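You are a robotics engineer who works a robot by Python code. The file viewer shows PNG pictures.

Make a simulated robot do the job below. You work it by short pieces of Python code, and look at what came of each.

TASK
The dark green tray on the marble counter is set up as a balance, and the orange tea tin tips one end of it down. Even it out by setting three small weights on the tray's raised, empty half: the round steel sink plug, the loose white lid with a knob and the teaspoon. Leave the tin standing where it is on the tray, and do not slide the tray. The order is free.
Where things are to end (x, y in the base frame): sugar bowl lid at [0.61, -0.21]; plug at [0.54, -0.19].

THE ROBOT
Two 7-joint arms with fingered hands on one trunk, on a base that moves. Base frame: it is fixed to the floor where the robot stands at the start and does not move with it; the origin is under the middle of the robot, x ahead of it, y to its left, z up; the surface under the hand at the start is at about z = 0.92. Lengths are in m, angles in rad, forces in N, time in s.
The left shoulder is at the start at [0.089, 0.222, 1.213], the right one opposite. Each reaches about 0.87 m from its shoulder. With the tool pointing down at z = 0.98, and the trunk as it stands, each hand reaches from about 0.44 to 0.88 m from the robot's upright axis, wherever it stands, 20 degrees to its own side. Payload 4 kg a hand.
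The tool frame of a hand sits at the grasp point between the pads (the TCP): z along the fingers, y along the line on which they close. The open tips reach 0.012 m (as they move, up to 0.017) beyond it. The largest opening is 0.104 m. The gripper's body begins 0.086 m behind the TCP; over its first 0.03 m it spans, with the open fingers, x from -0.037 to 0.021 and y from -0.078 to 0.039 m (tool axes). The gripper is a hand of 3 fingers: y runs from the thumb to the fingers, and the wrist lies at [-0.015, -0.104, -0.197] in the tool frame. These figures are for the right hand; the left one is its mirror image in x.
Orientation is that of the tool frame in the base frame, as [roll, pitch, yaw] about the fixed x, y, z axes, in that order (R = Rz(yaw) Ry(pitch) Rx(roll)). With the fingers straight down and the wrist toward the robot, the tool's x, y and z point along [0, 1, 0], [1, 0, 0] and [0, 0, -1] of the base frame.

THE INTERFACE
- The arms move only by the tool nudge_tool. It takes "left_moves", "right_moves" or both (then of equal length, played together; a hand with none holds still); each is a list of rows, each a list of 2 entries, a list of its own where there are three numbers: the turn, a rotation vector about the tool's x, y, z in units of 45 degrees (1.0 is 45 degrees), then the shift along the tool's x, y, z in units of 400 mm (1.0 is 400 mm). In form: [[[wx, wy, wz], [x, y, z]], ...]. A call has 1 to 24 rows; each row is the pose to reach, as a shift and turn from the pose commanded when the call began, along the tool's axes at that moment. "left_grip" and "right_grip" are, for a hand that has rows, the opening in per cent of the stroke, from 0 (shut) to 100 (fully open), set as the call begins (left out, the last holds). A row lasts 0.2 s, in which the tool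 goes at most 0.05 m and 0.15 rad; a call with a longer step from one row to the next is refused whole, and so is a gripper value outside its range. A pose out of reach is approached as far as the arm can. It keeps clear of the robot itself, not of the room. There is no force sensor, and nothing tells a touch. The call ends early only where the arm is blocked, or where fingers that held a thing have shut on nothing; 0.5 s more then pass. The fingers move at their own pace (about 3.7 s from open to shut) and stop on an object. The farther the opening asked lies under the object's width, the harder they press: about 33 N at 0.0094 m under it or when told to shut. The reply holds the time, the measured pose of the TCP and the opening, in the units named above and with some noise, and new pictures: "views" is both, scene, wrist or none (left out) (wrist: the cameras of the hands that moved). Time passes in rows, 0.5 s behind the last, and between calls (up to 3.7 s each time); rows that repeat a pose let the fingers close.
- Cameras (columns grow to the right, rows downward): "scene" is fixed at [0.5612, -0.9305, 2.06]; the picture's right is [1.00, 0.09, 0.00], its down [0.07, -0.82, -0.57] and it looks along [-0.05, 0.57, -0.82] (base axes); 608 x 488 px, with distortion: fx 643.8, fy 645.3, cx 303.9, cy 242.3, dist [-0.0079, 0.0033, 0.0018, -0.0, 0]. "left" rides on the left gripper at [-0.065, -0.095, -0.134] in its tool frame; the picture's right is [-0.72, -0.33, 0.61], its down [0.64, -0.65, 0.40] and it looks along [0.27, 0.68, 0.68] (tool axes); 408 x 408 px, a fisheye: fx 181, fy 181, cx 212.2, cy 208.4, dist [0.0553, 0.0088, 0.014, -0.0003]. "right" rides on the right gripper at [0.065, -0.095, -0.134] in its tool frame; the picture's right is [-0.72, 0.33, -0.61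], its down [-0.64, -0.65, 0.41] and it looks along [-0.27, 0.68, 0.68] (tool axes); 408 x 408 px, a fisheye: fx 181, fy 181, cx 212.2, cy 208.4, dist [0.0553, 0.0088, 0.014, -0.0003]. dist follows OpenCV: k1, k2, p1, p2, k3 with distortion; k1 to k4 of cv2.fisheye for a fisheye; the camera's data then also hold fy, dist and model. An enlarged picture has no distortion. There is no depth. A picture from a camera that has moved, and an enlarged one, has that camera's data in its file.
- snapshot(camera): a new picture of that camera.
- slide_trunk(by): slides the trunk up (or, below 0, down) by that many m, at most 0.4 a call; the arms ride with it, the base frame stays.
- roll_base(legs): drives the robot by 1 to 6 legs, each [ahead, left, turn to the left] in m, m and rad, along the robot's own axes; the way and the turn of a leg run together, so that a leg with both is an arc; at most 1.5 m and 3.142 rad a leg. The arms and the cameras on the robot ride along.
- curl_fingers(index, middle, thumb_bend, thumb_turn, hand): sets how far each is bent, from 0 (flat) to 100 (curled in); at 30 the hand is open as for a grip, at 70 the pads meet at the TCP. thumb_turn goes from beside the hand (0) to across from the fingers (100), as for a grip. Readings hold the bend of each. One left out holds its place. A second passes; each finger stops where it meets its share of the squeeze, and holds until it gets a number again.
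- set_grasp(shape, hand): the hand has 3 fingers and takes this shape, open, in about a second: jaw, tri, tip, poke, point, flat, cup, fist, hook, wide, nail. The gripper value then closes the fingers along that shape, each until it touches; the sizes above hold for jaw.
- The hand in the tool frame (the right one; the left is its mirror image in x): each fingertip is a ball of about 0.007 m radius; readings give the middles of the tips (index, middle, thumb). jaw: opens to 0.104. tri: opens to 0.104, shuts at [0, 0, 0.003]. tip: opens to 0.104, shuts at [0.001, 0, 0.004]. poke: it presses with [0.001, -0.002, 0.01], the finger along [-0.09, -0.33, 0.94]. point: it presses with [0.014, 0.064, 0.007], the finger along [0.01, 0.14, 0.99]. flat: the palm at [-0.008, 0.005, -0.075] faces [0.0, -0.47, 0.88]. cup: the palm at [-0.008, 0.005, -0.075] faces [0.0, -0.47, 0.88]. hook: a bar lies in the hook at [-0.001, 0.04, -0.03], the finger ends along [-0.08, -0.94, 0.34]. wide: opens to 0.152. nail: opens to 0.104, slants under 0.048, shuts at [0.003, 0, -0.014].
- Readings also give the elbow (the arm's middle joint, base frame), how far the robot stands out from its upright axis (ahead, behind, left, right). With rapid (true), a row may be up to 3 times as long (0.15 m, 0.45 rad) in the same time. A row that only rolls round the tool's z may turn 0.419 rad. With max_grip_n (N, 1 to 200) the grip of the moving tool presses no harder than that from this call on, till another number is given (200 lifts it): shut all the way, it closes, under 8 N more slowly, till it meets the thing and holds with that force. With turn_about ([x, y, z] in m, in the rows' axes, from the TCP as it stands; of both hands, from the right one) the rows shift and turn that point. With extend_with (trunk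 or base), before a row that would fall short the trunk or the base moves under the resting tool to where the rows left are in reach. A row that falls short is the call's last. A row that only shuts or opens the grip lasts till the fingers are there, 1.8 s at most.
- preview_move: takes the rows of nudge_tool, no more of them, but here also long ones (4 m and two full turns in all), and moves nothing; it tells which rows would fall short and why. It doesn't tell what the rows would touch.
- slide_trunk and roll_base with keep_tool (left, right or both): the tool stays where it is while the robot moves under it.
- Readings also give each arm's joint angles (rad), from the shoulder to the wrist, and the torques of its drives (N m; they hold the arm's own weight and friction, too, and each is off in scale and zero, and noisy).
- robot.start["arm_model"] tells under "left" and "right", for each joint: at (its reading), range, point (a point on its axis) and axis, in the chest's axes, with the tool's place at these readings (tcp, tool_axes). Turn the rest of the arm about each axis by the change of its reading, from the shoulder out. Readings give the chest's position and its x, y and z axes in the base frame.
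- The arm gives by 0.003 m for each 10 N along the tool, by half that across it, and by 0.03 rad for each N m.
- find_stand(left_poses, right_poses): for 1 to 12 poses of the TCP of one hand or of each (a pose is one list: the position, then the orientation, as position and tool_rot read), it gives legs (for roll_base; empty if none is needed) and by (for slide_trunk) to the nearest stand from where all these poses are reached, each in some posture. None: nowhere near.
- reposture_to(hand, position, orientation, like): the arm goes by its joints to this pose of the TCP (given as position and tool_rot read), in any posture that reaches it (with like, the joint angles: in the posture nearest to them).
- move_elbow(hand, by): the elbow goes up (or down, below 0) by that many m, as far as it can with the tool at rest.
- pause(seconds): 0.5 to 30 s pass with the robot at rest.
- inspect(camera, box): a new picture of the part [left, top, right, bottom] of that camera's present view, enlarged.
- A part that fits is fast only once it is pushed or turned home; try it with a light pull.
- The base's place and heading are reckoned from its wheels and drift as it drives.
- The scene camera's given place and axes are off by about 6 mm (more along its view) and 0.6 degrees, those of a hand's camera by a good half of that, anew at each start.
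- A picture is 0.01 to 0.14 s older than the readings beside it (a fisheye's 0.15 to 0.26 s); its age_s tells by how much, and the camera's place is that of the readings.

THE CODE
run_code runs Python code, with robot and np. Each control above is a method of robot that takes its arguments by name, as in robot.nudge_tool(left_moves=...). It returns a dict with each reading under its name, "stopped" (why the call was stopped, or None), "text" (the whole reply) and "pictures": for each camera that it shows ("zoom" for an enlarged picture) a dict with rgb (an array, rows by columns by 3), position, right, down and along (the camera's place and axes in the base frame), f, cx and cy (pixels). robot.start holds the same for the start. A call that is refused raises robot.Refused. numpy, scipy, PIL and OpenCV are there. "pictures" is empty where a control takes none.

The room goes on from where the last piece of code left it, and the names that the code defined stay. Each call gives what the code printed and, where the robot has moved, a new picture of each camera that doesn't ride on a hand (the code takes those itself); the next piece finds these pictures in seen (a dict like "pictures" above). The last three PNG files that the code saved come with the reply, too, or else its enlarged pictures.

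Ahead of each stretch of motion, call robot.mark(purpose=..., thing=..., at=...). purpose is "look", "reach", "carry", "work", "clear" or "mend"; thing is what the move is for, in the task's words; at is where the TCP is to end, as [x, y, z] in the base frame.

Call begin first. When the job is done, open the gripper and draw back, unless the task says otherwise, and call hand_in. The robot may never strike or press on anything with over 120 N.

Request:
begin()

```text
The code runs in /workdir/runs/start0.
t: 0.0
left_position: [0.6217, 0.0825, 1.1454]
left_tool_rot: [-3.139, -0.001, 1.57]
left_gripper_width: 0.1036
left_shape: jaw
left_bend: [30.0, 30.0, 30.0, 97.0]
left_fingertips: [[-0.007, 0.0578, 0.0024], [0.0112, 0.0592, 0.004], [0.0, -0.0598, 0.0025]]
left_joint angles: [1.11, 0.384, -0.3, 1.717, 0.48, -2.012, 0.663]
left_joint torques: [14.76, 5.92, 4.28, 4.56, -0.08, 0.62, 0.23]
left_elbow: [0.3899, 0.2721, 1.1097]
right_position: [0.4077, -0.4574, 1.2149]
right_tool_rot: [-3.138, -0.002, 1.57]
right_gripper_width: 0.1037
right_shape: jaw
right_bend: [30.0, 30.0, 30.0, 97.0]
right_fingertips: [[0.0059, 0.0583, 0.0031], [-0.0111, 0.0592, 0.0041], [0.0001, -0.0585, 0.0023]]
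right_joint angles: [0.122, 1.382, 0.757, 2.0, 1.491, -1.843, 0.332]
right_joint torques: [5.41, 11.91, 4.15, -1.32, -0.07, 0.71, -0.19]
right_elbow: [0.1077, -0.5423, 1.1656]
trunk travel left (down, up): [-0.617, 0.323]
robot x, y, heading: [0.0028, 0.0007, 0.004]
stands out: [0.699, 0.307, 0.341, 0.611]
chest position: [0.0032, -0.0017, 1.2018]
chest axes: [[1.0, 0.0, -0.0023], [0.0, 1.0, 0.0017], [0.0023, -0.0017, 1.0]]
at 0 s; pictures: scene
```

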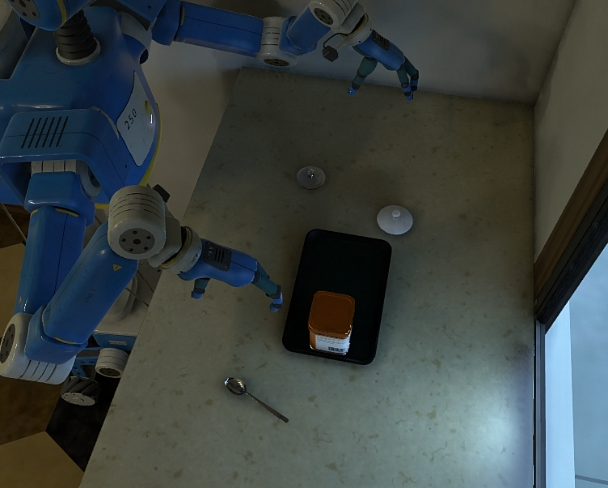

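```python
from PIL import Image
import cv2, json
print(robot.start.keys())
p=robot.start['pictures']['scene']
print({k:v for k,v in p.items() if k!='rgb'})
def save(p,name,gamma=0.6):
    a=p['rgb'].astype(float)/255
    Image.fromarray((255*a**gamma).astype(np.uint8)).save(name)
Z={}
for n,b in dict(tray=[260,215,420,375],pl=[280,150,430,250],sp=[210,360,300,435]).items():
    r=robot.inspect(camera='scene',box=b)
    Z[n]=r['pictures']['zoom']
    print({k:v for k,v in Z[n].items() if k!='rgb'},Z[n]['rgb'].shape)
    save(Z[n],n+'.png')
print(robot.start['arm_model'])
```

```text
dict_keys(['stopped', 'text', 't', 'left_position', 'left_tool_rot', 'left_gripper_width', 'left_shape', 'left_bend', 'left_fingertips', 'left_joint angles', 'left_joint torques', 'left_elbow', 'right_position', 'right_tool_rot', 'right_gripper_width', 'right_shape', 'right_bend', 'right_fingertips', 'right_joint angles', 'right_joint torques', 'right_elbow', 'trunk travel left (down, up)', 'robot x, y, heading', 'stands out', 'chest position', 'chest axes', 'pictures', 'arm_model'])
{'position': array([ 0.5612, -0.9305,  2.06  ]), 'right': array([0.9964, 0.085 , 0.    ]), 'down': array([ 0.0698, -0.8178, -0.5713]), 'along': array([-0.0486,  0.5693, -0.8207]), 'f': 643.8, 'cx': 303.9, 'cy': 242.3, 'fy': 645.3, 'dist': array([-0.0079,  0.0033,  0.0018, -0.    ,  0.    ]), 'model': 'radial', 'age_s': 0.024}
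{'position': array([ 0.5612, -0.9305,  2.06  ]), 'right': array([0.9964, 0.085 , 0.    ]), 'down': array([ 0.0698, -0.8178, -0.5713]), 'along': array([-0.0486,  0.5693, -0.8207]), 'f': 1962.0, 'cx': 193.9, 'cy': 83.0, 'age_s': 0.024} (486, 608, 3)
{'position': array([ 0.5612, -0.9305,  2.06  ]), 'right': array([0.9964, 0.085 , 0.    ]), 'down': array([ 0.0698, -0.8178, -0.5713]), 'along': array([-0.0486,  0.5693, -0.8207]), 'f': 2605.8, 'cx': 96.9, 'cy': 414.3, 'age_s': 0.024} (486, 608, 3)
{'position': array([ 0.5612, -0.9305,  2.06  ]), 'right': array([0.9964, 0.085 , 0.    ]), 'down': array([ 0.0698, -0.8178, -0.5713]), 'along': array([-0.0486,  0.5693, -0.8207]), 'f': 4191.9, 'cx': 622.2, 'cy': -764.2, 'age_s': 0.024} (486, 608, 3)
{'left': {'at': [1.11038, 0.3838, -0.2995, 1.7181, 0.48014, -2.01271, 0.6627], 'range': [[-1.15192, 2.96706], [-0.40143, 2.56563], [-2.56563, 2.56563], [0.03491, 2.51327], [-2.86234, 2.86234], [-2.00713, 2.00713], [-3.00197, 3.00197]], 'point': [[0.0672, 0.157, 0.0008], [0.0857, 0.2236, 0.0117], [0.1715, 0.2438, -0.0264], [0.3851, 0.275, -0.0936], [0.4452, 0.2222, -0.023], [0.5125, 0.1015, 0.1451], [0.5457, 0.1014, 0.1013]], 'axis': [[0.0007, -0.9558, -0.2939], [0.4424, -0.2633, 0.8573], [-0.8936, -0.2102, 0.3966], [-0.0581, -0.822, -0.5666], [-0.3091, 0.5545, -0.7727], [-0.4899, -0.7892, -0.3703], [-0.6046, 0.0016, 0.7965]], 'slides': [False, False, False, False, False, False, False], 'tcp': [0.6176, 0.086, -0.0517], 'tool_axes': [[-0.0002, 1.0, -0.0022], [1.0, 0.0002, 0.0035], [0.0035, -0.0022, -1.0]]}, 'right': {'at': [0.12305, 1.38265, 0.7573, 2.00015, 1.49103, -1.84359, 0.33179], 'range': [[-1.15192, 2.96706], [-0.40143, 2.56563], [-2.56563, 2.56563], [0.03491, 2.51327], [-2.86234, 2.86234], [-2.00713, 2.00713], [-3.00197, 3.00197]],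 'point': [[0.0672, -0.153, 0.0013], [0.0698, -0.2229, 0.0016], [0.0753, -0.3172, -0.0159], [0.1077, -0.5401, -0.0339], [0.1749, -0.5359, 0.0488], [0.2973, -0.4672, 0.2151], [0.3305, -0.4673, 0.1713]], 'axis': [[-0.0007, -0.9548, 0.2971], [-0.9922, -0.0365, -0.1194], [0.058, -0.9816, -0.1819], [-0.762, -0.1612, 0.6272], [0.5624, 0.3156, 0.7643], [0.2595, -0.945, 0.1993], [0.6046, -0.002, -0.7965]], 'slides': [False, False, False, False, False, False, False], 'tcp': [0.4024, -0.4526, 0.0182], 'tool_axes': [[0.0, 1.0, -0.0025], [1.0, 0.0, 0.0035], [0.0035, -0.0025, -1.0]]}}
at 0 s; pictures: tray.png, pl.png, sp.png
```

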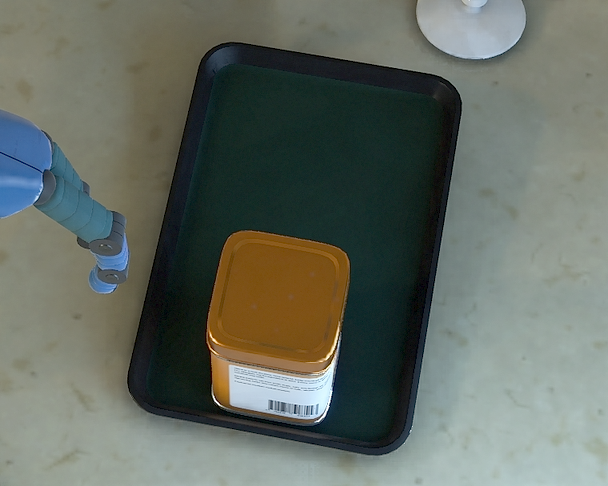

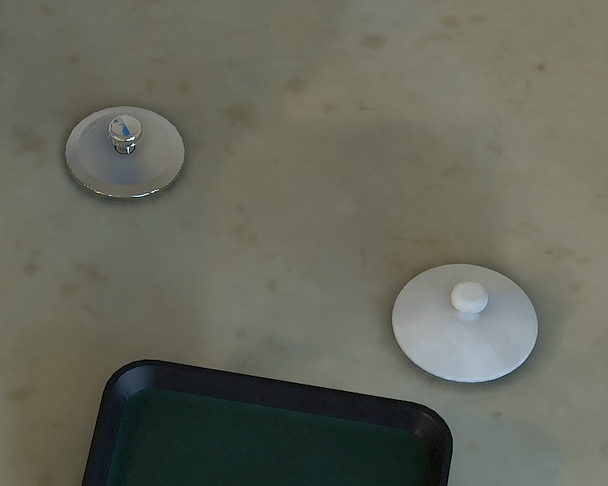

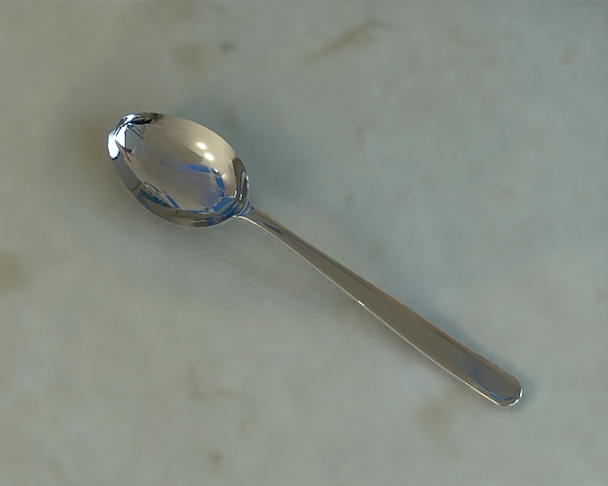

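```python
from scipy.spatial.transform import Rotation as Rot
np.set_printoptions(precision=4,suppress=True)
def ray(p,u,v):
    f=p['f'];fy=p.get('fy',f)
    K=np.array([[f,0,p['cx']],[0,fy,p['cy']],[0,0,1]])
    pt=np.array([[[u,v]]],float)
    m=p.get('model')
    if m is None: x,y=(u-p['cx'])/f,(v-p['cy'])/fy
    elif m=='radial': x,y=cv2.undistortPoints(pt,K,np.array(p['dist']))[0,0]
    else: x,y=cv2.fisheye.undistortPoints(pt,K,np.array(p['dist']))[0,0]
    d=x*p['right']+y*p['down']+p['along']
    return np.array(p['position']),d/np.linalg.norm(d)
def onz(p,u,v,z):
    o,d=ray(p,u,v);return o+d*(z-o[2])/d[2]
def proj(p,X):
    X=np.atleast_2d(X)-p['position']
    c=np.stack([X@p['right'],X@p['down'],X@p['along']],1)
    f=p['f'];fy=p.get('fy',f)
    K=np.array([[f,0,p['cx']],[0,fy,p['cy']],[0,0,1]])
    m=p.get('model')
    if m is None: return np.stack([c[:,0]/c[:,2]*f+p['cx'],c[:,1]/c[:,2]*fy+p['cy']],1)
    if m=='radial': return cv2.projectPoints(c,np.zeros(3),np.zeros(3),K,np.array(p['dist']))[0][:,0]
    return cv2.fisheye.projectPoints(c[None],np.zeros(3),np.zeros(3),K,np.array(p['dist']))[0][0]
def tri(*rays):
    A=np.zeros((3,3));b=np.zeros(3)
    for o,d in rays:
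        M=np.eye(3)-np.outer(d,d);A+=M;b+=M@o
    X=np.linalg.solve(A,b)
    return X,[np.linalg.norm(np.cross(X-o,d)) for o,d in rays]
print('plug',onz(Z['pl'],125,151,.925),onz(Z['pl'],66,151,.925),onz(Z['pl'],184,151,.925), onz(Z['pl'],125,126,.945))
print('lid',onz(Z['pl'],465,323,.927),onz(Z['pl'],392,321,.927),onz(Z['pl'],538,325,.927),onz(Z['pl'],469,297,.95))
print('spoon',[onz(Z['sp'],*q,.925) for q in [(112,130),(246,210),(519,398)]])
print('tray',[onz(Z['tray'],*q,.945) for q in [(207,38),(466,80),(405,459),(122,408)]])
L0=robot.snapshot(camera='left')['pictures']['left'];R0=robot.snapshot(camera='right')['pictures']['right']
def save(p,name,gamma=0.6,s=1):
    a=p['rgb'].astype(float)/255
    im=Image.fromarray((255*a**gamma).astype(np.uint8))
    if s!=1: im=im.resize((im.width*s,im.height*s),Image.BICUBIC)
    im.save(name)
save(L0,'l.png',s=2);save(R0,'r.png',s=2)
print({k:v for k,v in L0.items() if k!='rgb'})
```

```text
plug [0.4944 0.0407 0.925 ] [0.4608 0.0378 0.925 ] [0.528  0.0435 0.925 ] [0.4941 0.042  0.945 ]
lid [ 0.6881 -0.0674  0.927 ] [ 0.6486 -0.0694  0.927 ] [ 0.7276 -0.0654  0.927 ] [ 0.6876 -0.0673  0.95  ]
spoon [array([ 0.3746, -0.4675,  0.925 ]), array([ 0.4162, -0.4881,  0.925 ]), array([ 0.4989, -0.5358,  0.925 ])]
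tray [array([ 0.5011, -0.1178,  0.945 ]), array([ 0.6829, -0.1385,  0.945 ]), array([ 0.6475, -0.425 ,  0.945 ]), array([ 0.4716, -0.4058,  0.945 ])]
{'position': array([0.5285, 0.0166, 1.2817]), 'right': array([-0.3275, -0.7183, -0.6138]), 'down': array([-0.6524,  0.6418, -0.403 ]), 'along': array([ 0.6835,  0.2684, -0.6789]), 'f': 181.0, 'cx': 212.2, 'cy': 208.4, 'fy': 181.0, 'dist': array([ 0.0553,  0.0088,  0.014 , -0.0003]), 'model': 'fisheye', 'age_s': 0.219}
at 0 s; pictures: l.png, r.png
```

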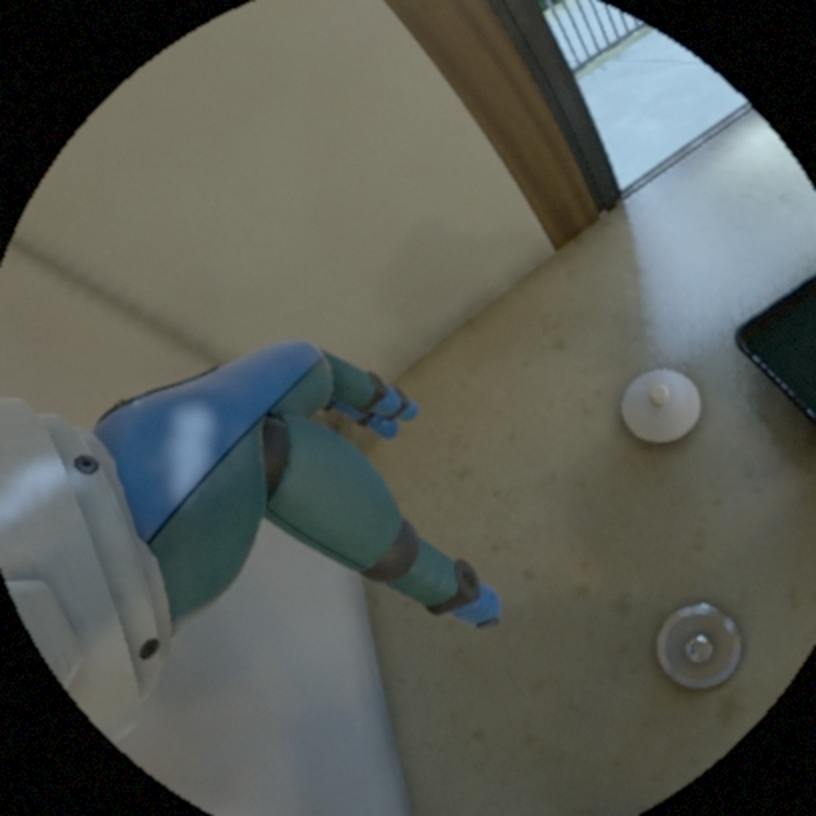

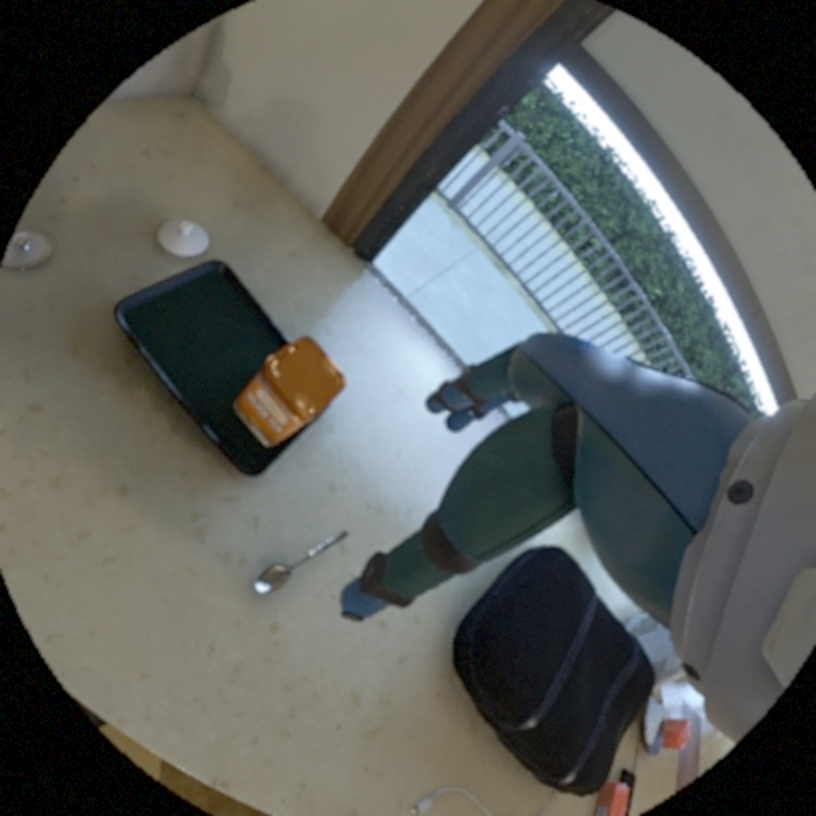

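```python
def zoom(cam,b,n,gamma=.6):
    r=robot.inspect(camera=cam,box=b);Z[n]=r['pictures']['zoom'];save(Z[n],n+'.png',gamma);return Z[n]
zoom('left',[315,290,385,360],'lp');zoom('left',[295,170,365,240],'ll');zoom('right',[45,110,185,250],'rt',.5)
for n in ['lp','ll','rt']: print({k:v for k,v in Z[n].items() if k!='rgb'},Z[n]['rgb'].shape)
```

```text
{'position': array([0.5285, 0.0166, 1.2817]), 'right': array([-0.3275, -0.7183, -0.6138]), 'down': array([-0.6524,  0.6418, -0.403 ]), 'along': array([ 0.6835,  0.2684, -0.6789]), 'f': 252.2, 'cx': -133.1, 'cy': -133.1, 'age_s': 0.219} (408, 408, 3)
{'position': array([0.5285, 0.0166, 1.2817]), 'right': array([-0.3275, -0.7183, -0.6138]), 'down': array([-0.6524,  0.6418, -0.403 ]), 'along': array([ 0.6835,  0.2684, -0.6789]), 'f': 706.1, 'cx': -343.2, 'cy': 220.9, 'age_s': 0.219} (408, 408, 3)
{'position': array([ 0.3127, -0.3913,  1.3504]), 'right': array([ 0.3263, -0.7204,  0.6121]), 'down': array([-0.6532, -0.6398, -0.4048]), 'along': array([ 0.6832, -0.2678, -0.6794]), 'f': 346.7, 'cx': 460.6, 'cy': 286.7, 'age_s': 0.242} (408, 408, 3)
at 0 s; pictures: lp.png, ll.png, rt.png
```

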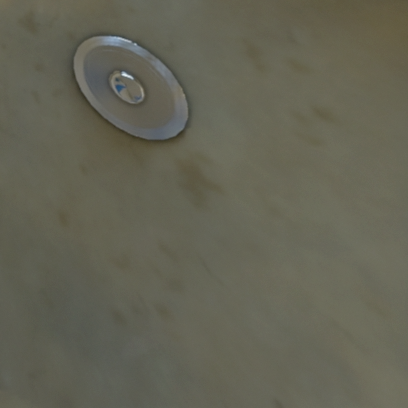

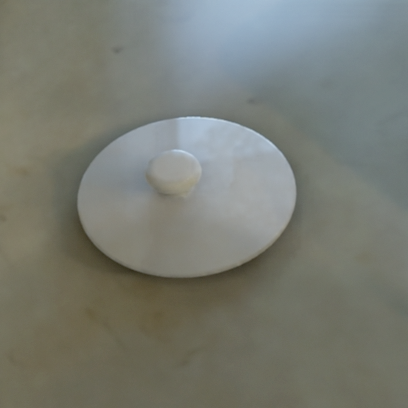

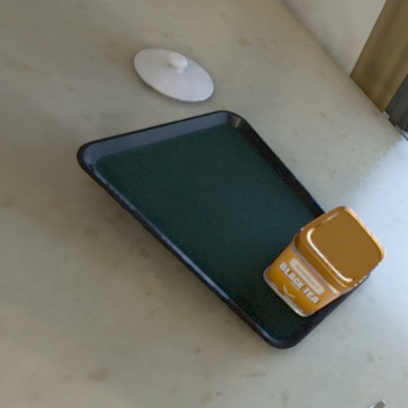

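```python
print('plug knob top',tri(ray(Z['pl'],125,126),ray(Z['lp'],127,88)))
print('lid knob',tri(ray(Z['pl'],469,297),ray(Z['ll'],174,171)),tri(ray(Z['pl'],469,297),ray(Z['ll'],174,171),ray(Z['rt'],177,60.5)))
print('tray corners')
print(tri(ray(Z['tray'],211,48),ray(Z['rt'],79,151)))
print(tri(ray(Z['tray'],456,86),ray(Z['rt'],234,111)))
print(tri(ray(Z['tray'],133,400),ray(Z['rt'],285,347)))
zoom('scene',[286,158,336,198],'sp1');zoom('scene',[369,200,419,240],'sl1');zoom('right',[118,250,182,310],'rs')
```

```text
plug knob top (array([0.4895, 0.0337, 0.9558]), [np.float64(0.00526873594209883), np.float64(0.005268735942098689)])
lid knob (array([ 0.6814, -0.0728,  0.9528]), [np.float64(0.00623521124271328), np.float64(0.006235211242713338)]) (array([ 0.6806, -0.0717,  0.9525]), [np.float64(0.006884919116148953), np.float64(0.005799464397914168), np.float64(0.0023299482467084268)])
tray corners
(array([ 0.505 , -0.1337,  0.9545]), [np.float64(0.0005014927991132331), np.float64(0.0005014927991133262)])
(array([ 0.6748, -0.1524,  0.9555]), [np.float64(0.0006626115060606644), np.float64(0.0006626115060607752)])
(array([ 0.4749, -0.3952,  0.9308]), [np.float64(0.002682587493851527), np.float64(0.002682587493851609)])
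at 0 s; pictures: sp1.png, sl1.png, rs.png
```

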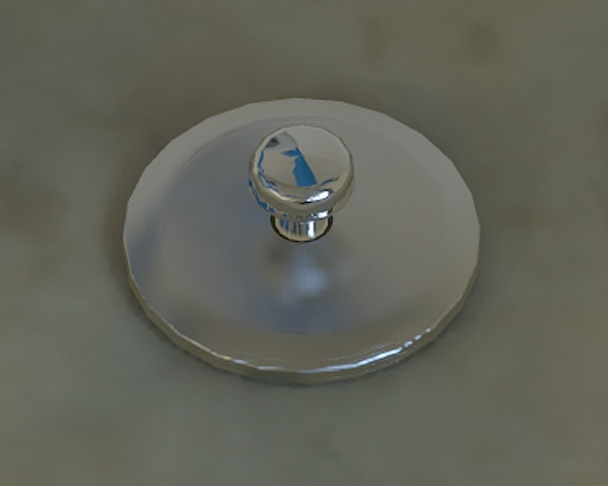

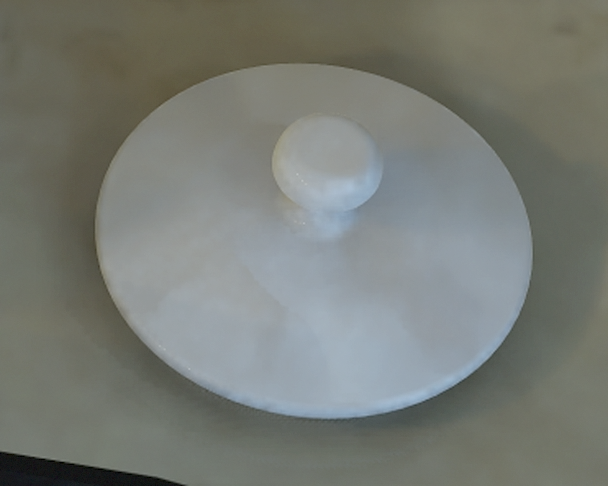

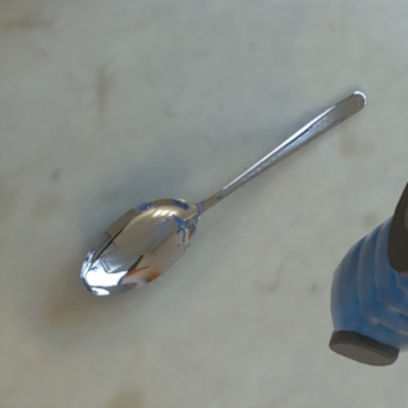

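```python
import time
def tiles(cam,boxes):
    out=[]
    for b in boxes:
        try:
            r=robot.inspect(camera=cam,box=[int(x) for x in b]);out.append(r['pictures']['zoom'])
        except robot.Refused as e: print('ref',b,e)
    return out
def ortho(ps,z=0.92,xr=(0.28,0.95),yr=(-0.68,0.25),res=0.0008):
    xs=np.arange(*xr,res);ys=np.arange(yr[1],yr[0],-res)
    X,Y=np.meshgrid(xs,ys);P=np.stack([X.ravel(),Y.ravel(),np.full(X.size,z)],1)
    out=np.zeros(X.shape+(3,),np.float32);W=np.zeros(X.shape,np.float32)
    for p in ps:
        uv=proj(p,P).reshape(X.shape+(2,)).astype(np.float32)
        front=((P-p['position'])@p['along']>0.01).reshape(X.shape)
        h,w=p['rgb'].shape[:2]
        m=np.clip(np.minimum(np.minimum(uv[...,0],w-1-uv[...,0]),np.minimum(uv[...,1],h-1-uv[...,1]))/40,0,1)*front*(p['f']/300)**3
        im=cv2.remap(p['rgb'],uv[...,0],uv[...,1],cv2.INTER_CUBIC).astype(np.float32)
        out+=im*m[...,None];W+=m
    return (out/np.maximum(W,1e-9)[...,None]).clip(0,255).astype(np.uint8),W>0
t=time.time()
TS=tiles('scene',[[u,v,u+150,v+120] for u in (150,270,390) for v in (80,175,270,365)])
print(time.time()-t)
r=robot.inspect(camera='left',box=[250,200,320,270]);print(r.keys());print(r['text'])
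oS,mS=ortho(TS);oL,mL=ortho([L0]);oR,mR=ortho([R0])
save({'rgb':oS},'oS.png');save({'rgb':oL},'oL.png');save({'rgb':oR},'oR.png')
```

```text
8.315192937850952
dict_keys(['stopped', 'text', '4.77 times; it has an f, cx and cy of its own', 'pictures'])
4.77 times; it has an f, cx and cy of its own
at 0 s; pictures: oS.png, oL.png, oR.png
```

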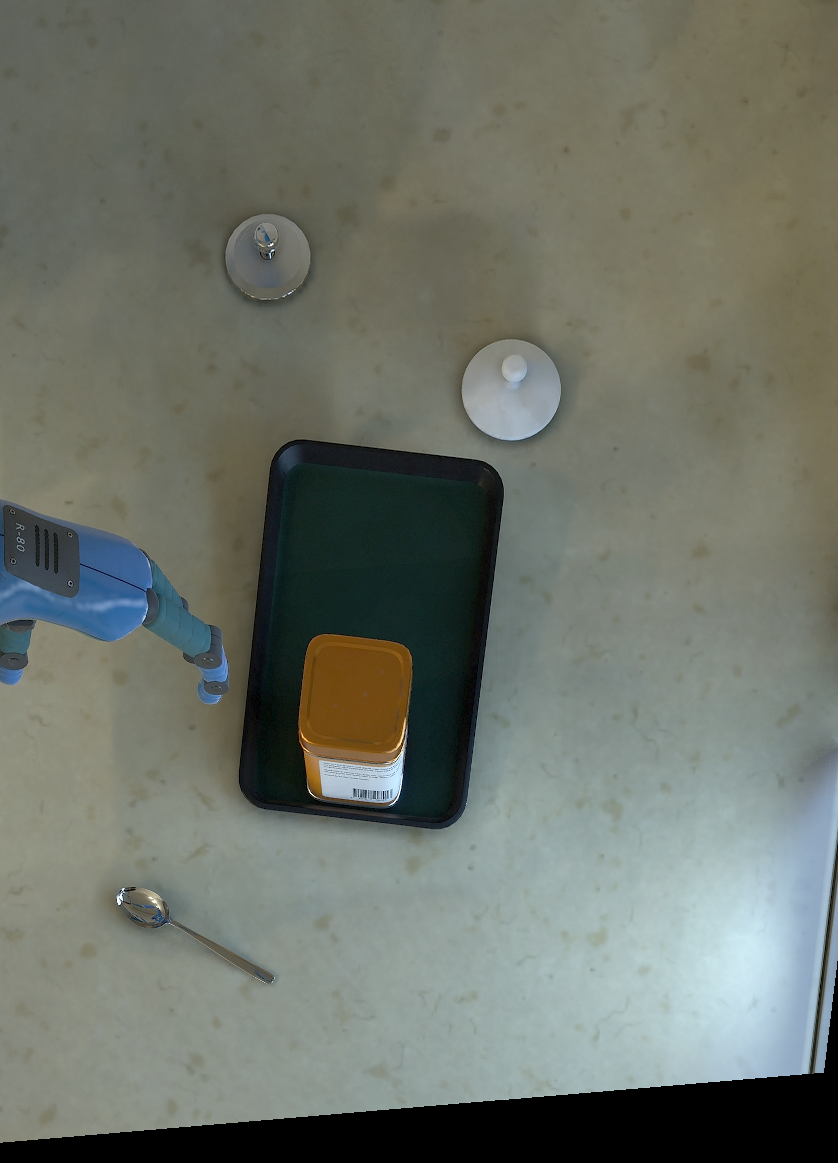

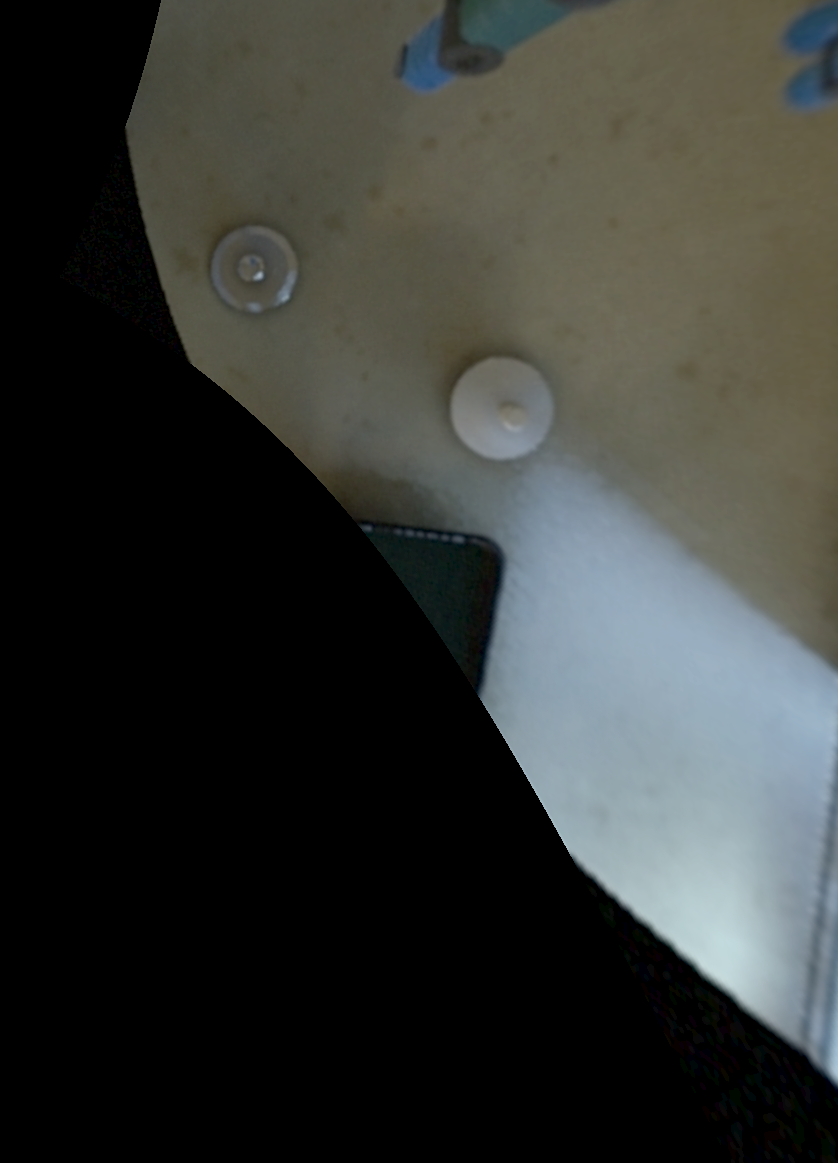

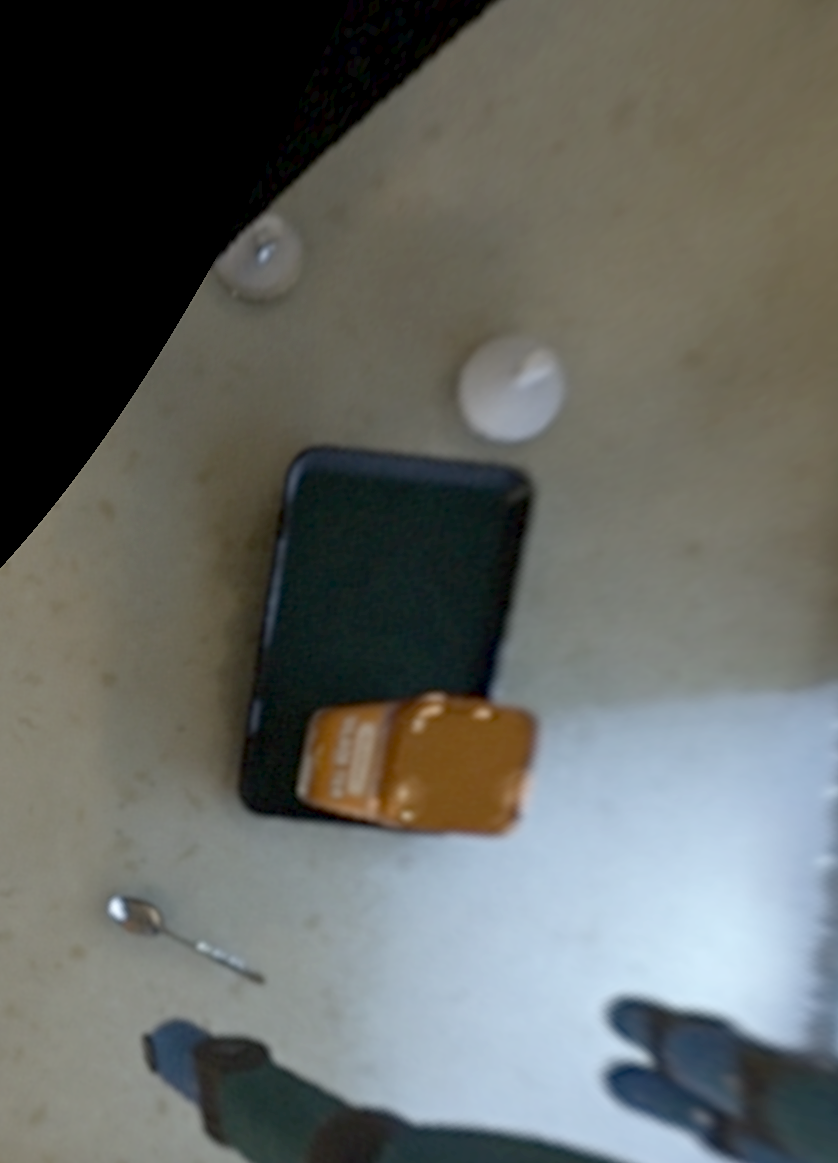

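```python
def boxes_for(p,pts,h=38):
    uv=proj(p,np.array(pts));out=[]
    for u,v in uv:
        if np.hypot(u-212,v-208)>225: continue
        u=np.clip(u,h,407-h);v=np.clip(v,h,407-h)
        out.append([u-h,v-h,u+h,v+h])
    return out
TL=tiles('left',boxes_for(L0,[(x,y,.92) for x,y in [(.5,.14),(.52,.05),(.62,.12),(.62,.0),(.58,-.04),(.76,.12),(.76,0),(.72,-.08)]],32))
TR=tiles('right',boxes_for(R0,[(x,y,.92) for x,y in [(.36,-.56),(.36,-.42),(.38,-.27),(.42,-.12),(.52,-.52),(.6,-.02),(.75,-.15),(.8,.05),(.7,-.45)]],36))
oL,mL=ortho(TL);oR,mR=ortho(TR)
XR=(0.28,0.95);YR=(-0.68,0.25);RES=0.0008
def hp(o):
    g=np.log(o.astype(np.float32)[...,2]*.6+o.astype(np.float32)[...,1]*.4+5)
    return cv2.GaussianBlur(g,(0,0),1.8)-cv2.GaussianBlur(g,(0,0),10)
def match(oA,mA,oB,mB,h=36,s=28,step=36,thr=.6,xr=XR,yr=YR,res=RES,z=.92,lim=.16):
    a,b=hp(oA),hp(oB);M=[]
    ea=cv2.erode(mA.astype(np.uint8),np.ones((25,25)));eb=cv2.erode(mB.astype(np.uint8),np.ones((25,25)))
    for v in range(h+s,a.shape[0]-h-s,step):
        for u in range(h+s,a.shape[1]-h-s,step):
            if not eb[v-h:v+h,u-h:u+h].all() or not ea[v-h:v+h,u-h:u+h].all(): continue
            T=b[v-h:v+h,u-h:u+h]
            if np.abs(T).max()>lim*1.5 or T.max()>lim*.5: continue
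            c=cv2.matchTemplate(a[v-h-s:v+h+s,u-h-s:u+h+s],T,cv2.TM_CCOEFF_NORMED)
            _,mx,_,(i,j)=cv2.minMaxLoc(c)
            if mx<thr or min(i,j)<1 or max(i,j)>2*s-1: continue
            di=.5*(c[j,i-1]-c[j,i+1])/(c[j,i-1]-2*mx+c[j,i+1]);dj=.5*(c[j-1,i]-c[j+1,i])/(c[j-1,i]-2*mx+c[j+1,i])
            ua,va=u+i-s+di,v+j-s+dj
            M.append([xr[0]+(ua-.5)*res,yr[1]-(va-.5)*res,z,xr[0]+(u-.5)*res,yr[1]-(v-.5)*res,z,mx])
    return np.array(M)
ML=match(oS,mS,oL,mL);MR=match(oS,mS,oR,mR)
print(len(ML),len(MR))
for M in (ML,MR):
    print(np.c_[M[:,:2],(M[:,3:5]-M[:,:2])*1000,M[:,6]][::4])
save({'rgb':oL},'oL.png');save({'rgb':oR},'oR.png')
```

```text
30 187
[[  0.5146   0.1776 -11.0141  -7.1775   0.8304]
 [  0.7747   0.1494 -11.8676  -7.8108   0.9702]
 [  0.5725   0.1199 -11.2944  -7.0792   0.8157]
 [  0.7747   0.1205 -11.9049  -7.66     0.9017]
 [  0.6304   0.0906 -11.5823  -6.5569   0.7358]
 [  0.7744   0.062  -11.6498  -6.7747   0.9241]
 [  0.8323   0.0041 -11.9368  -6.5472   0.9569]
 [  0.7751  -0.0538 -12.2846  -6.2269   0.8051]]
[[ 0.6269  0.1983 -8.1225  0.8655  0.7582]
 [ 0.7412  0.1966 -7.1682  2.5556  0.6923]
 [ 0.854   0.1956 -4.7901  3.5693  0.9375]
 [ 0.6554  0.1693 -7.7536  1.1042  0.9466]
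 [ 0.7689  0.1681 -6.1304  2.2849  0.9695]
 [ 0.8823  0.1669 -4.2956  3.4516  0.9447]
 [ 0.6838  0.1403 -7.3859  1.3312  0.9146]
 [ 0.7975  0.1392 -5.862   2.3609  0.9738]
 [ 0.5696  0.1129 -8.4011 -0.0983  0.9228]
 [ 0.6838  0.1123 -7.4025  0.5478  0.767 ]
 [ 0.7975  0.1108 -5.8979  1.9858  0.911 ]
 [ 0.5697  0.0842 -8.4938 -0.1671  0.9425]
 [ 0.6837  0.0837 -7.26    0.3383  0.8678]
 [ 0.7977  0.0824 -6.1076  1.5949  0.9598]
 [ 0.5699  0.0555 -8.7078 -0.307   0.8912]
 [ 0.7123  0.0548 -7.1135  0.4257  0.8885]
 [ 0.8257  0.0534 -5.2854  1.7605  0.9149]
 [ 0.7119  0.0263 -6.7148  0.0796  0.7482]
 [ 0.8258  0.0251 -5.4156  1.3395  0.9144]
 [ 0.5981 -0.0017 -8.1122 -0.7061  0.6435]
 [ 0.8259 -0.0035 -5.5494  1.1312  0.9411]
 [ 0.4838 -0.0297 -9.0154 -1.5035  0.862 ]
 [ 0.5984 -0.0303 -8.3657 -0.9368  0.8005]
 [ 0.854  -0.0323 -4.7612  1.0846  0.9766]
 [ 0.5121 -0.0585 -8.5063 -1.5125  0.6672]
 [ 0.7598 -0.0688  2.9724  8.7991  0.7617]
 [ 0.8825 -0.0612 -4.4642  1.2067  0.9591]
 [ 0.8541 -0.0897 -4.9455  0.8746  0.8624]
 [ 0.7692 -0.1175 -6.394  -0.1213  0.8769]
 [ 0.8823 -0.1185 -4.3196  0.9139  0.8825]
 [ 0.7691 -0.146  -6.3109 -0.4124  0.7969]
 [ 0.8826 -0.1471 -4.5536  0.6771  0.819 ]
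 [ 0.7979 -0.1746 -6.264  -0.555   0.741 ]
 [ 0.7979 -0.2033 -6.3257 -0.7125  0.7213]
 [ 0.3972 -0.2881 -8.7935 -2.2864  0.636 ]
 [ 0.3396 -0.4027 -8.7912 -2.933   0.8662]
 [ 0.7979 -0.4043 -6.3439 -1.3043  0.9167]
 [ 0.8265 -0.4335 -6.0747 -0.9397  0.6493]
 [ 0.5406 -0.4614 -8.2418 -1.7767  0.8955]
 [ 0.7694 -0.4623 -6.6243 -0.9413  0.8887]
 [ 0.8833 -0.4626 -5.2965 -0.6464  0.9191]
 [ 0.5978 -0.4906 -7.8258 -1.4322  0.7023]
 [ 0.7125 -0.4909 -7.2963 -1.0811  0.9403]
 [ 0.8263 -0.4913 -5.8887 -0.7122  0.8278]
 [ 0.598  -0.5191 -8.0266 -1.713   0.6474]
 [ 0.7123 -0.5197 -7.1449 -1.0837  0.9415]
 [ 0.5982 -0.5478 -8.2499 -1.8324  0.6798]]
at 0 s; pictures: oL.png, oR.png
```

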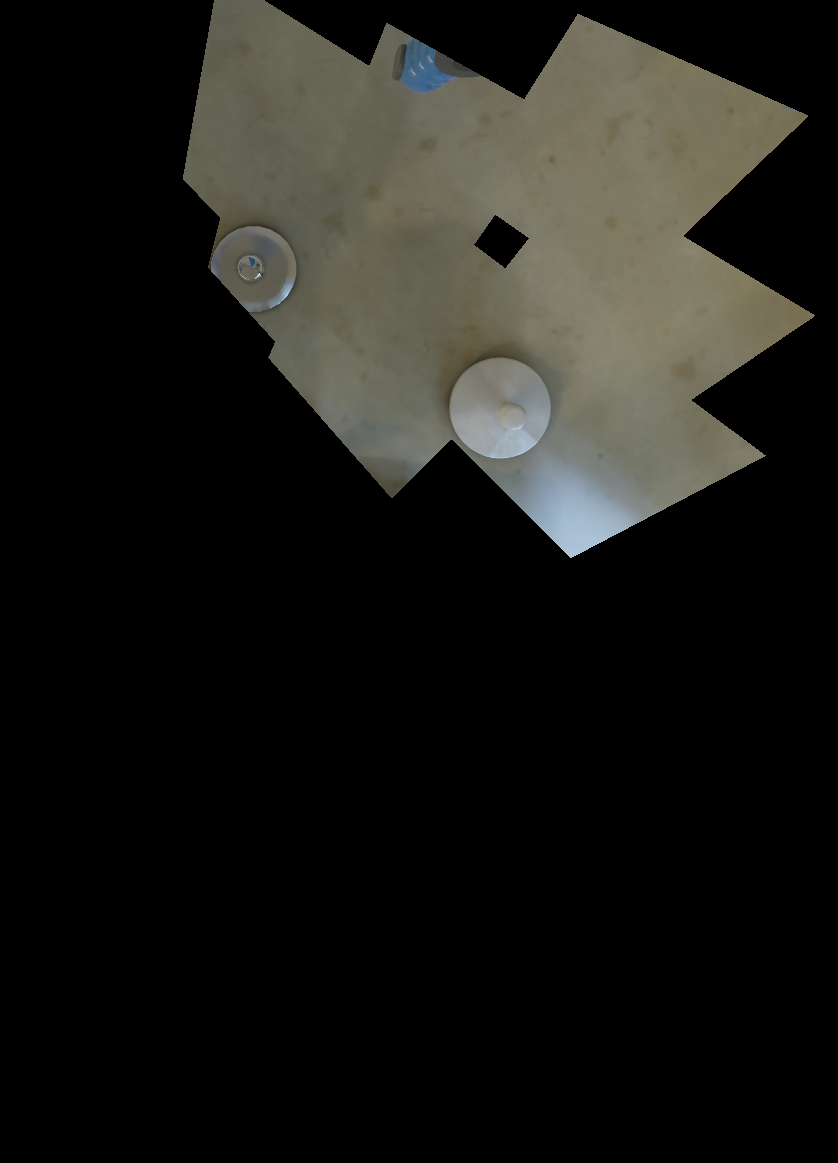

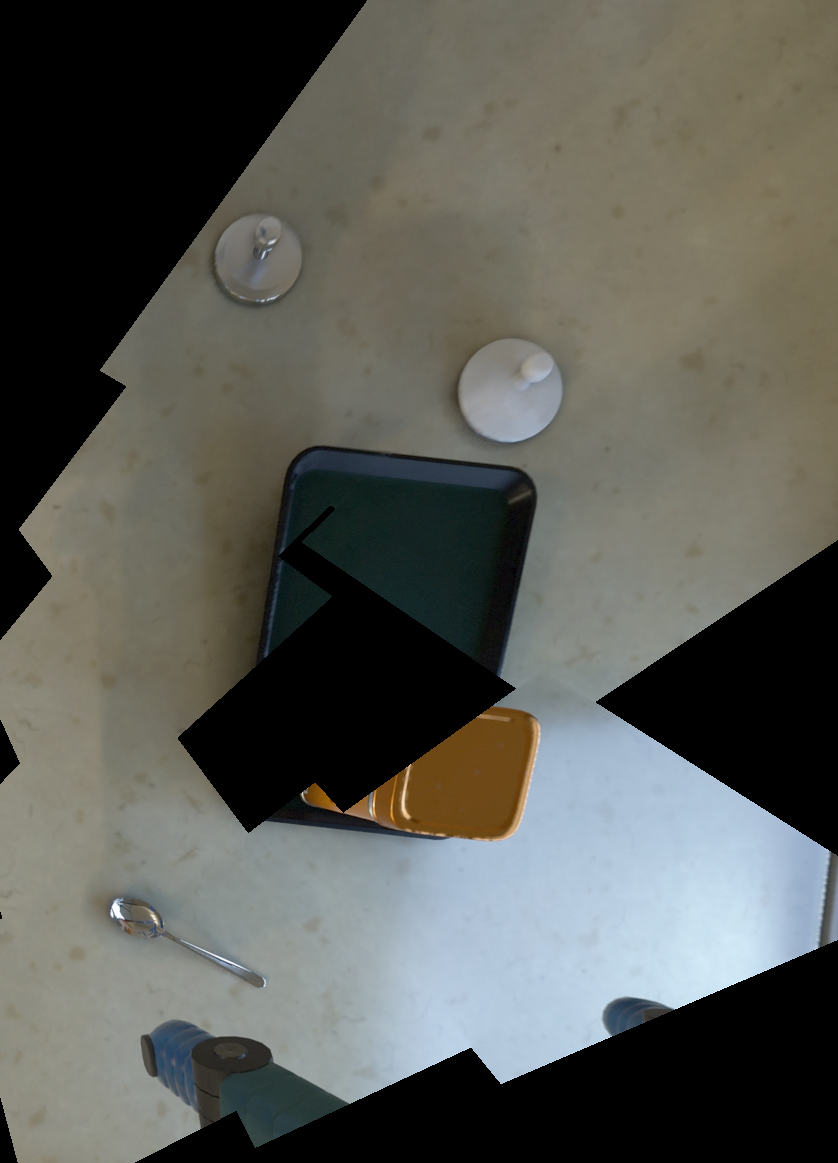

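```python
from scipy.optimize import least_squares
def axes(p):
    A=np.stack([p['right'],p['down'],p['along']],1);u,_,vt=np.linalg.svd(A);return u@vt
def corr(p,c):
    A=axes(p);q=dict(p);q['position']=p['position']+A@c[:3];B=A@Rot.from_rotvec(c[3:6]).as_matrix()
    q['right'],q['down'],q['along']=B.T;return q
def reproj(p,c,P,z):
    A=axes(p);d=(P-p['position'])@A;q=corr(p,c);D=d@axes(q).T
    return q['position']+D*((z-q['position'][2])/D[:,2])[:,None]
S0=robot.start['pictures']['scene']
OBS=[('left',TL[0],ML),('right',TR[0],MR)]
def fit():
    n=len(OBS)
    def res(x):
        cs,cl,cr,z=x[:6],x[6:12],x[12:18],x[18]
        r=[cs/np.array([.004,.004,.008,.006,.006,.006]),cl/np.array([.002,.002,.004,.0035,.0035,.0035]),cr/np.array([.002,.002,.004,.0035,.0035,.0035]),[(z-.92)/.004]]
        for i,(h,p,M) in enumerate(OBS):
            e=x[19+6*i:25+6*i];r.append(e/np.array([.0005]*3+[.0012]*3))
            a=reproj(S0,cs,M[:,:3],z);b=reproj(p,(cl if h=='left' else cr)+e,M[:,3:6],z)
            d=((a-b)[:,:2]/.0005).ravel();r.append(np.sign(d)*np.sqrt(2*np.log1p(d*d/2)))
        return np.concatenate(r)
    x0=np.zeros(19+6*n);x0[18]=.92;x0[4]=-.005
    if 'XF' in globals(): x0[:len(XF)]=XF[:len(x0)]
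    s=least_squares(res,x0,x_scale=.003)
    C=np.linalg.inv(s.jac.T@s.jac)
    print('cost',s.cost,len(s.fun));print(s.x[:6],s.x[6:12],s.x[12:18],s.x[18]);print('sd',np.sqrt(np.diag(C))[:19])
    return s.x
XF=fit()
def C(p,cam): return corr(p,{'s':XF[:6],'l':XF[6:12],'r':XF[12:18]}[cam[0]])
print('plug knob top',tri(ray(C(Z['sp1'],'s'),302,160),ray(C(Z['lp'],'l'),126.5,87)))
print('lid knob',tri(ray(C(Z['sl1'],'s'),327.5,163),ray(C(Z['ll'],'l'),174.5,172),ray(C(Z['rt'],'r'),177,60.5)))
print('lid rim',tri(ray(C(Z['sl1'],'s'),314,239),ray(C(Z['ll'],'l'),180,196)))
print('spoon end',tri(ray(C(Z['sp'],'s'),519,398),ray(C(Z['rs'],'r'),364,95)))
print('spoon neck',tri(ray(C(Z['sp'],'s'),246,210),ray(C(Z['rs'],'r'),198,208)))
print('spoon tip',tri(ray(C(Z['sp'],'s'),113,128),ray(C(Z['rs'],'r'),85,287)))
print(tri(ray(C(Z['tray'],'s'),211,48),ray(C(Z['rt'],'r'),79,151)))
print(tri(ray(C(Z['tray'],'s'),456,86),ray(C(Z['rt'],'r'),234,111)))
print(tri(ray(C(Z['tray'],'s'),133,400),ray(C(Z['rt'],'r'),285,347)))
zoom('left',[215,270,275,330],'lth');zoom('left',[165,175,225,235],'lfi');zoom('scene',[335,40,435,120],'slh')
```

```text
cost 57.12120496328446 465
[-0.005  -0.0041 -0.0011 -0.0069 -0.0039 -0.0009] [ 0.0007 -0.0007  0.0014 -0.002   0.0004 -0.0033] [ 0.0003 -0.0007  0.0019 -0.0066  0.001  -0.0042] 0.9184791917963948
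sd [0.0024 0.0019 0.005  0.0008 0.0014 0.0018 0.0017 0.0016 0.0023 0.0025
 0.0023 0.0021 0.0016 0.0016 0.0021 0.0017 0.0015 0.0017 0.0025]
plug knob top (array([0.4841, 0.0333, 0.9441]), [np.float64(8.191172449695641e-05), np.float64(8.191172449702045e-05)])
lid knob (array([ 0.6771, -0.075 ,  0.9498]), [np.float64(0.0004305414315281284), np.float64(0.0005770822216753287), np.float64(0.00019398181880769767)])
lid rim (array([ 0.6772, -0.0747,  0.9262]), [np.float64(0.0006651265986330709), np.float64(0.0006651265986330043)])
spoon end (array([ 0.4901, -0.5401,  0.9213]), [np.float64(0.00032059244937565097), np.float64(0.0003205924493757342)])
spoon neck (array([ 0.408 , -0.4962,  0.9305]), [np.float64(3.5949686250672734e-05), np.float64(3.594968625070645e-05)])
spoon tip (array([ 0.3663, -0.4752,  0.9299]), [np.float64(0.00033640350347418567), np.float64(0.0003364035034742771)])
(array([ 0.4962, -0.1495,  0.969 ]), [np.float64(0.0009694782259982964), np.float64(0.0009694782259981985)])
(array([ 0.6642, -0.1632,  0.9628]), [np.float64(0.00030595322708825676), np.float64(0.00030595322708828023)])
(array([ 0.4689, -0.4005,  0.9357]), [np.float64(0.0013038228052955898), np.float64(0.0013038228052954018)])
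at 0 s; pictures: lth.png, lfi.png, slh.png
```

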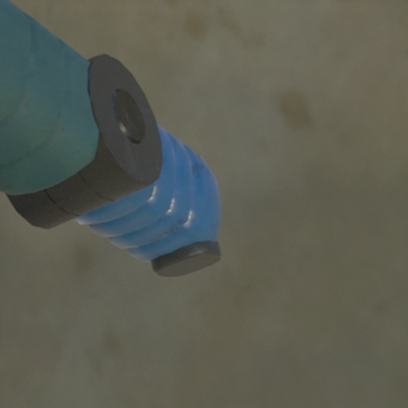

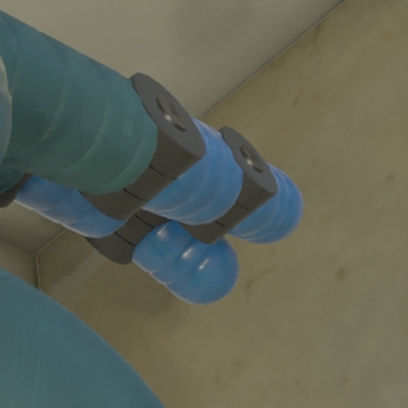

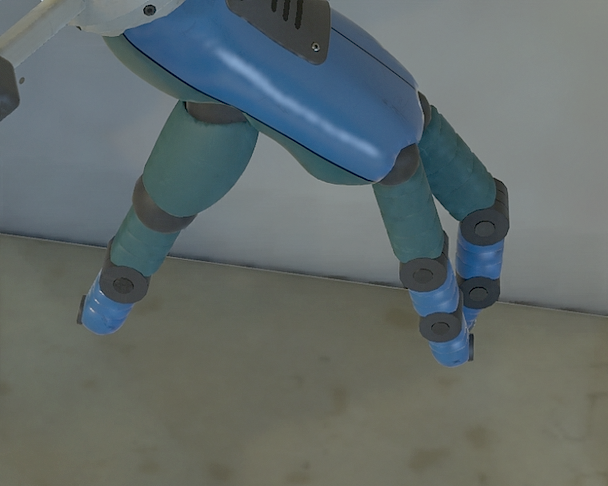

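```python
ST=robot.start
def pose(st,h): return np.array(st[h+'_position']),Rot.from_euler('xyz',st[h+'_tool_rot']).as_matrix()
def tips(st,h):
    P,R=pose(st,h);return P+np.array(st[h+'_fingertips'])@R.T
for n,c in [('lth','l'),('lfi','l'),('slh','s')]: print(n,proj(C(Z[n],c),tips(ST,'left')))
print(proj(C(Z['tray'],'s'),tips(ST,'right')))
def tray_edge(p,seed,thr=None):
    im=p['rgb'].astype(np.float32);g=cv2.GaussianBlur(im.max(2),(0,0),.7)
    thr=thr or 34
    m=(g<thr).astype(np.uint8);m=cv2.morphologyEx(m,cv2.MORPH_CLOSE,np.ones((3,3)))
    n,l=cv2.connectedComponents(m);m=(l==l[seed[1],seed[0]]).astype(np.uint8)
    c=max(cv2.findContours(m,cv2.RETR_EXTERNAL,cv2.CHAIN_APPROX_NONE)[0],key=len);H=cv2.convexHull(c)
    h,w=m.shape
    return np.array([q for q in c[::4,0] if cv2.pointPolygonTest(H,(float(q[0]),float(q[1])),True)<1.5 and 2<q[0]<w-3 and 2<q[1]<h-3])
def trayR(x): return Rot.from_euler('ZXY',[x[3],x[4],x[5]]).as_matrix()
def fit_tray(views,x0,fix=False):
    Rs=[[ray(p,*q) for q in E] for p,E in views];O=np.array([r[0] for v in Rs for r in v]);D=np.array([r[1] for v in Rs for r in v])
    def res(x):
        R=trayR(x);o=(O-x[:3])@R;d=D@R;P=o-d*(o[:,2]/d[:,2])[:,None]
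        q=np.abs(P[:,:2])-(x[6:8]-x[8]);sd=np.linalg.norm(np.maximum(q,0),axis=1)+np.minimum(q.max(1),0)-x[8]
        return np.r_[sd/.0005,(x[6:]-x0[6:])*(1e5 if fix else 0),x[5]/.003]
    s=least_squares(res,np.array(x0),loss='soft_l1',x_scale=.01);print(s.x,np.std(s.fun),len(s.fun));return s.x
Es=tray_edge(Z['tray'],(320,150));Er=tray_edge(Z['rt'],(200,180),45)
TX=fit_tray([(C(Z['tray'],'s'),Es),(C(Z['rt'],'r'),Er)],np.array([.567,-.28,.95,-.1,.1,0,.09,.135,.02]))
def draw(p,curves,name,gamma=.6,s=2):
    a=(255*(p['rgb']/255.)**gamma).astype(np.uint8);a=cv2.resize(a,None,fx=s,fy=s,interpolation=cv2.INTER_CUBIC)
    for i,c in enumerate(curves):
        for u,v in (proj(p,c)+.5)*s-.5: cv2.circle(a,(int(round(u)),int(round(v))),1 if len(np.atleast_2d(c))>5 else 3,[(255,0,0),(0,255,0),(255,255,0),(255,0,255)][i%4],-1)
    Image.fromarray(a).save(name)
def rr(x,inset=0,dz=0):
    t=np.linspace(0,2*np.pi,33)[:-1]+.01;r=max(x[8]-inset,.002);a,b=x[6]-inset-r,x[7]-inset-r
    P=np.c_[np.sign(np.cos(t))*a+r*np.cos(t),np.sign(np.sin(t))*b+r*np.sin(t),0*t+dz]
    P=np.concatenate([np.linspace(P[i],P[(i+1)%32],max(2,int(np.linalg.norm(P[i]-P[(i+1)%32])/.008)))[:-1] for i in range(32)])
    return x[:3]+P@trayR(x).T
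def circ(c,r,R=np.eye(3),n=40):
    t=np.linspace(0,2*np.pi,n);return np.array(c)+np.c_[r*np.cos(t),r*np.sin(t),0*t]@R.T
for n,c in [('tray','s'),('rt','r')]: draw(C(Z[n],c),[rr(TX),rr(TX,.014,-.014)],n+'_o.png',.45)
```

```text
lth [[ -23.5049 -341.8048]
 [ -75.2601 -293.6887]
 [ 184.8673  205.7314]]
lfi [[280.7293 201.4497]
 [213.0955 264.3279]
 [553.0305 916.9712]]
slh [[444.4326 353.1213]
 [447.7993 319.6892]
 [ 97.1185 317.6264]]
[[ 102.5842  251.5192]
 [ 100.513   282.7091]
 [-131.8236  242.5973]]
[ 0.5647 -0.2799  0.9445 -0.1184  0.123  -0.0153  0.0912  0.1359  0.0251] 11.69686637584172 378
at 0 s; pictures: tray_o.png, rt_o.png
```

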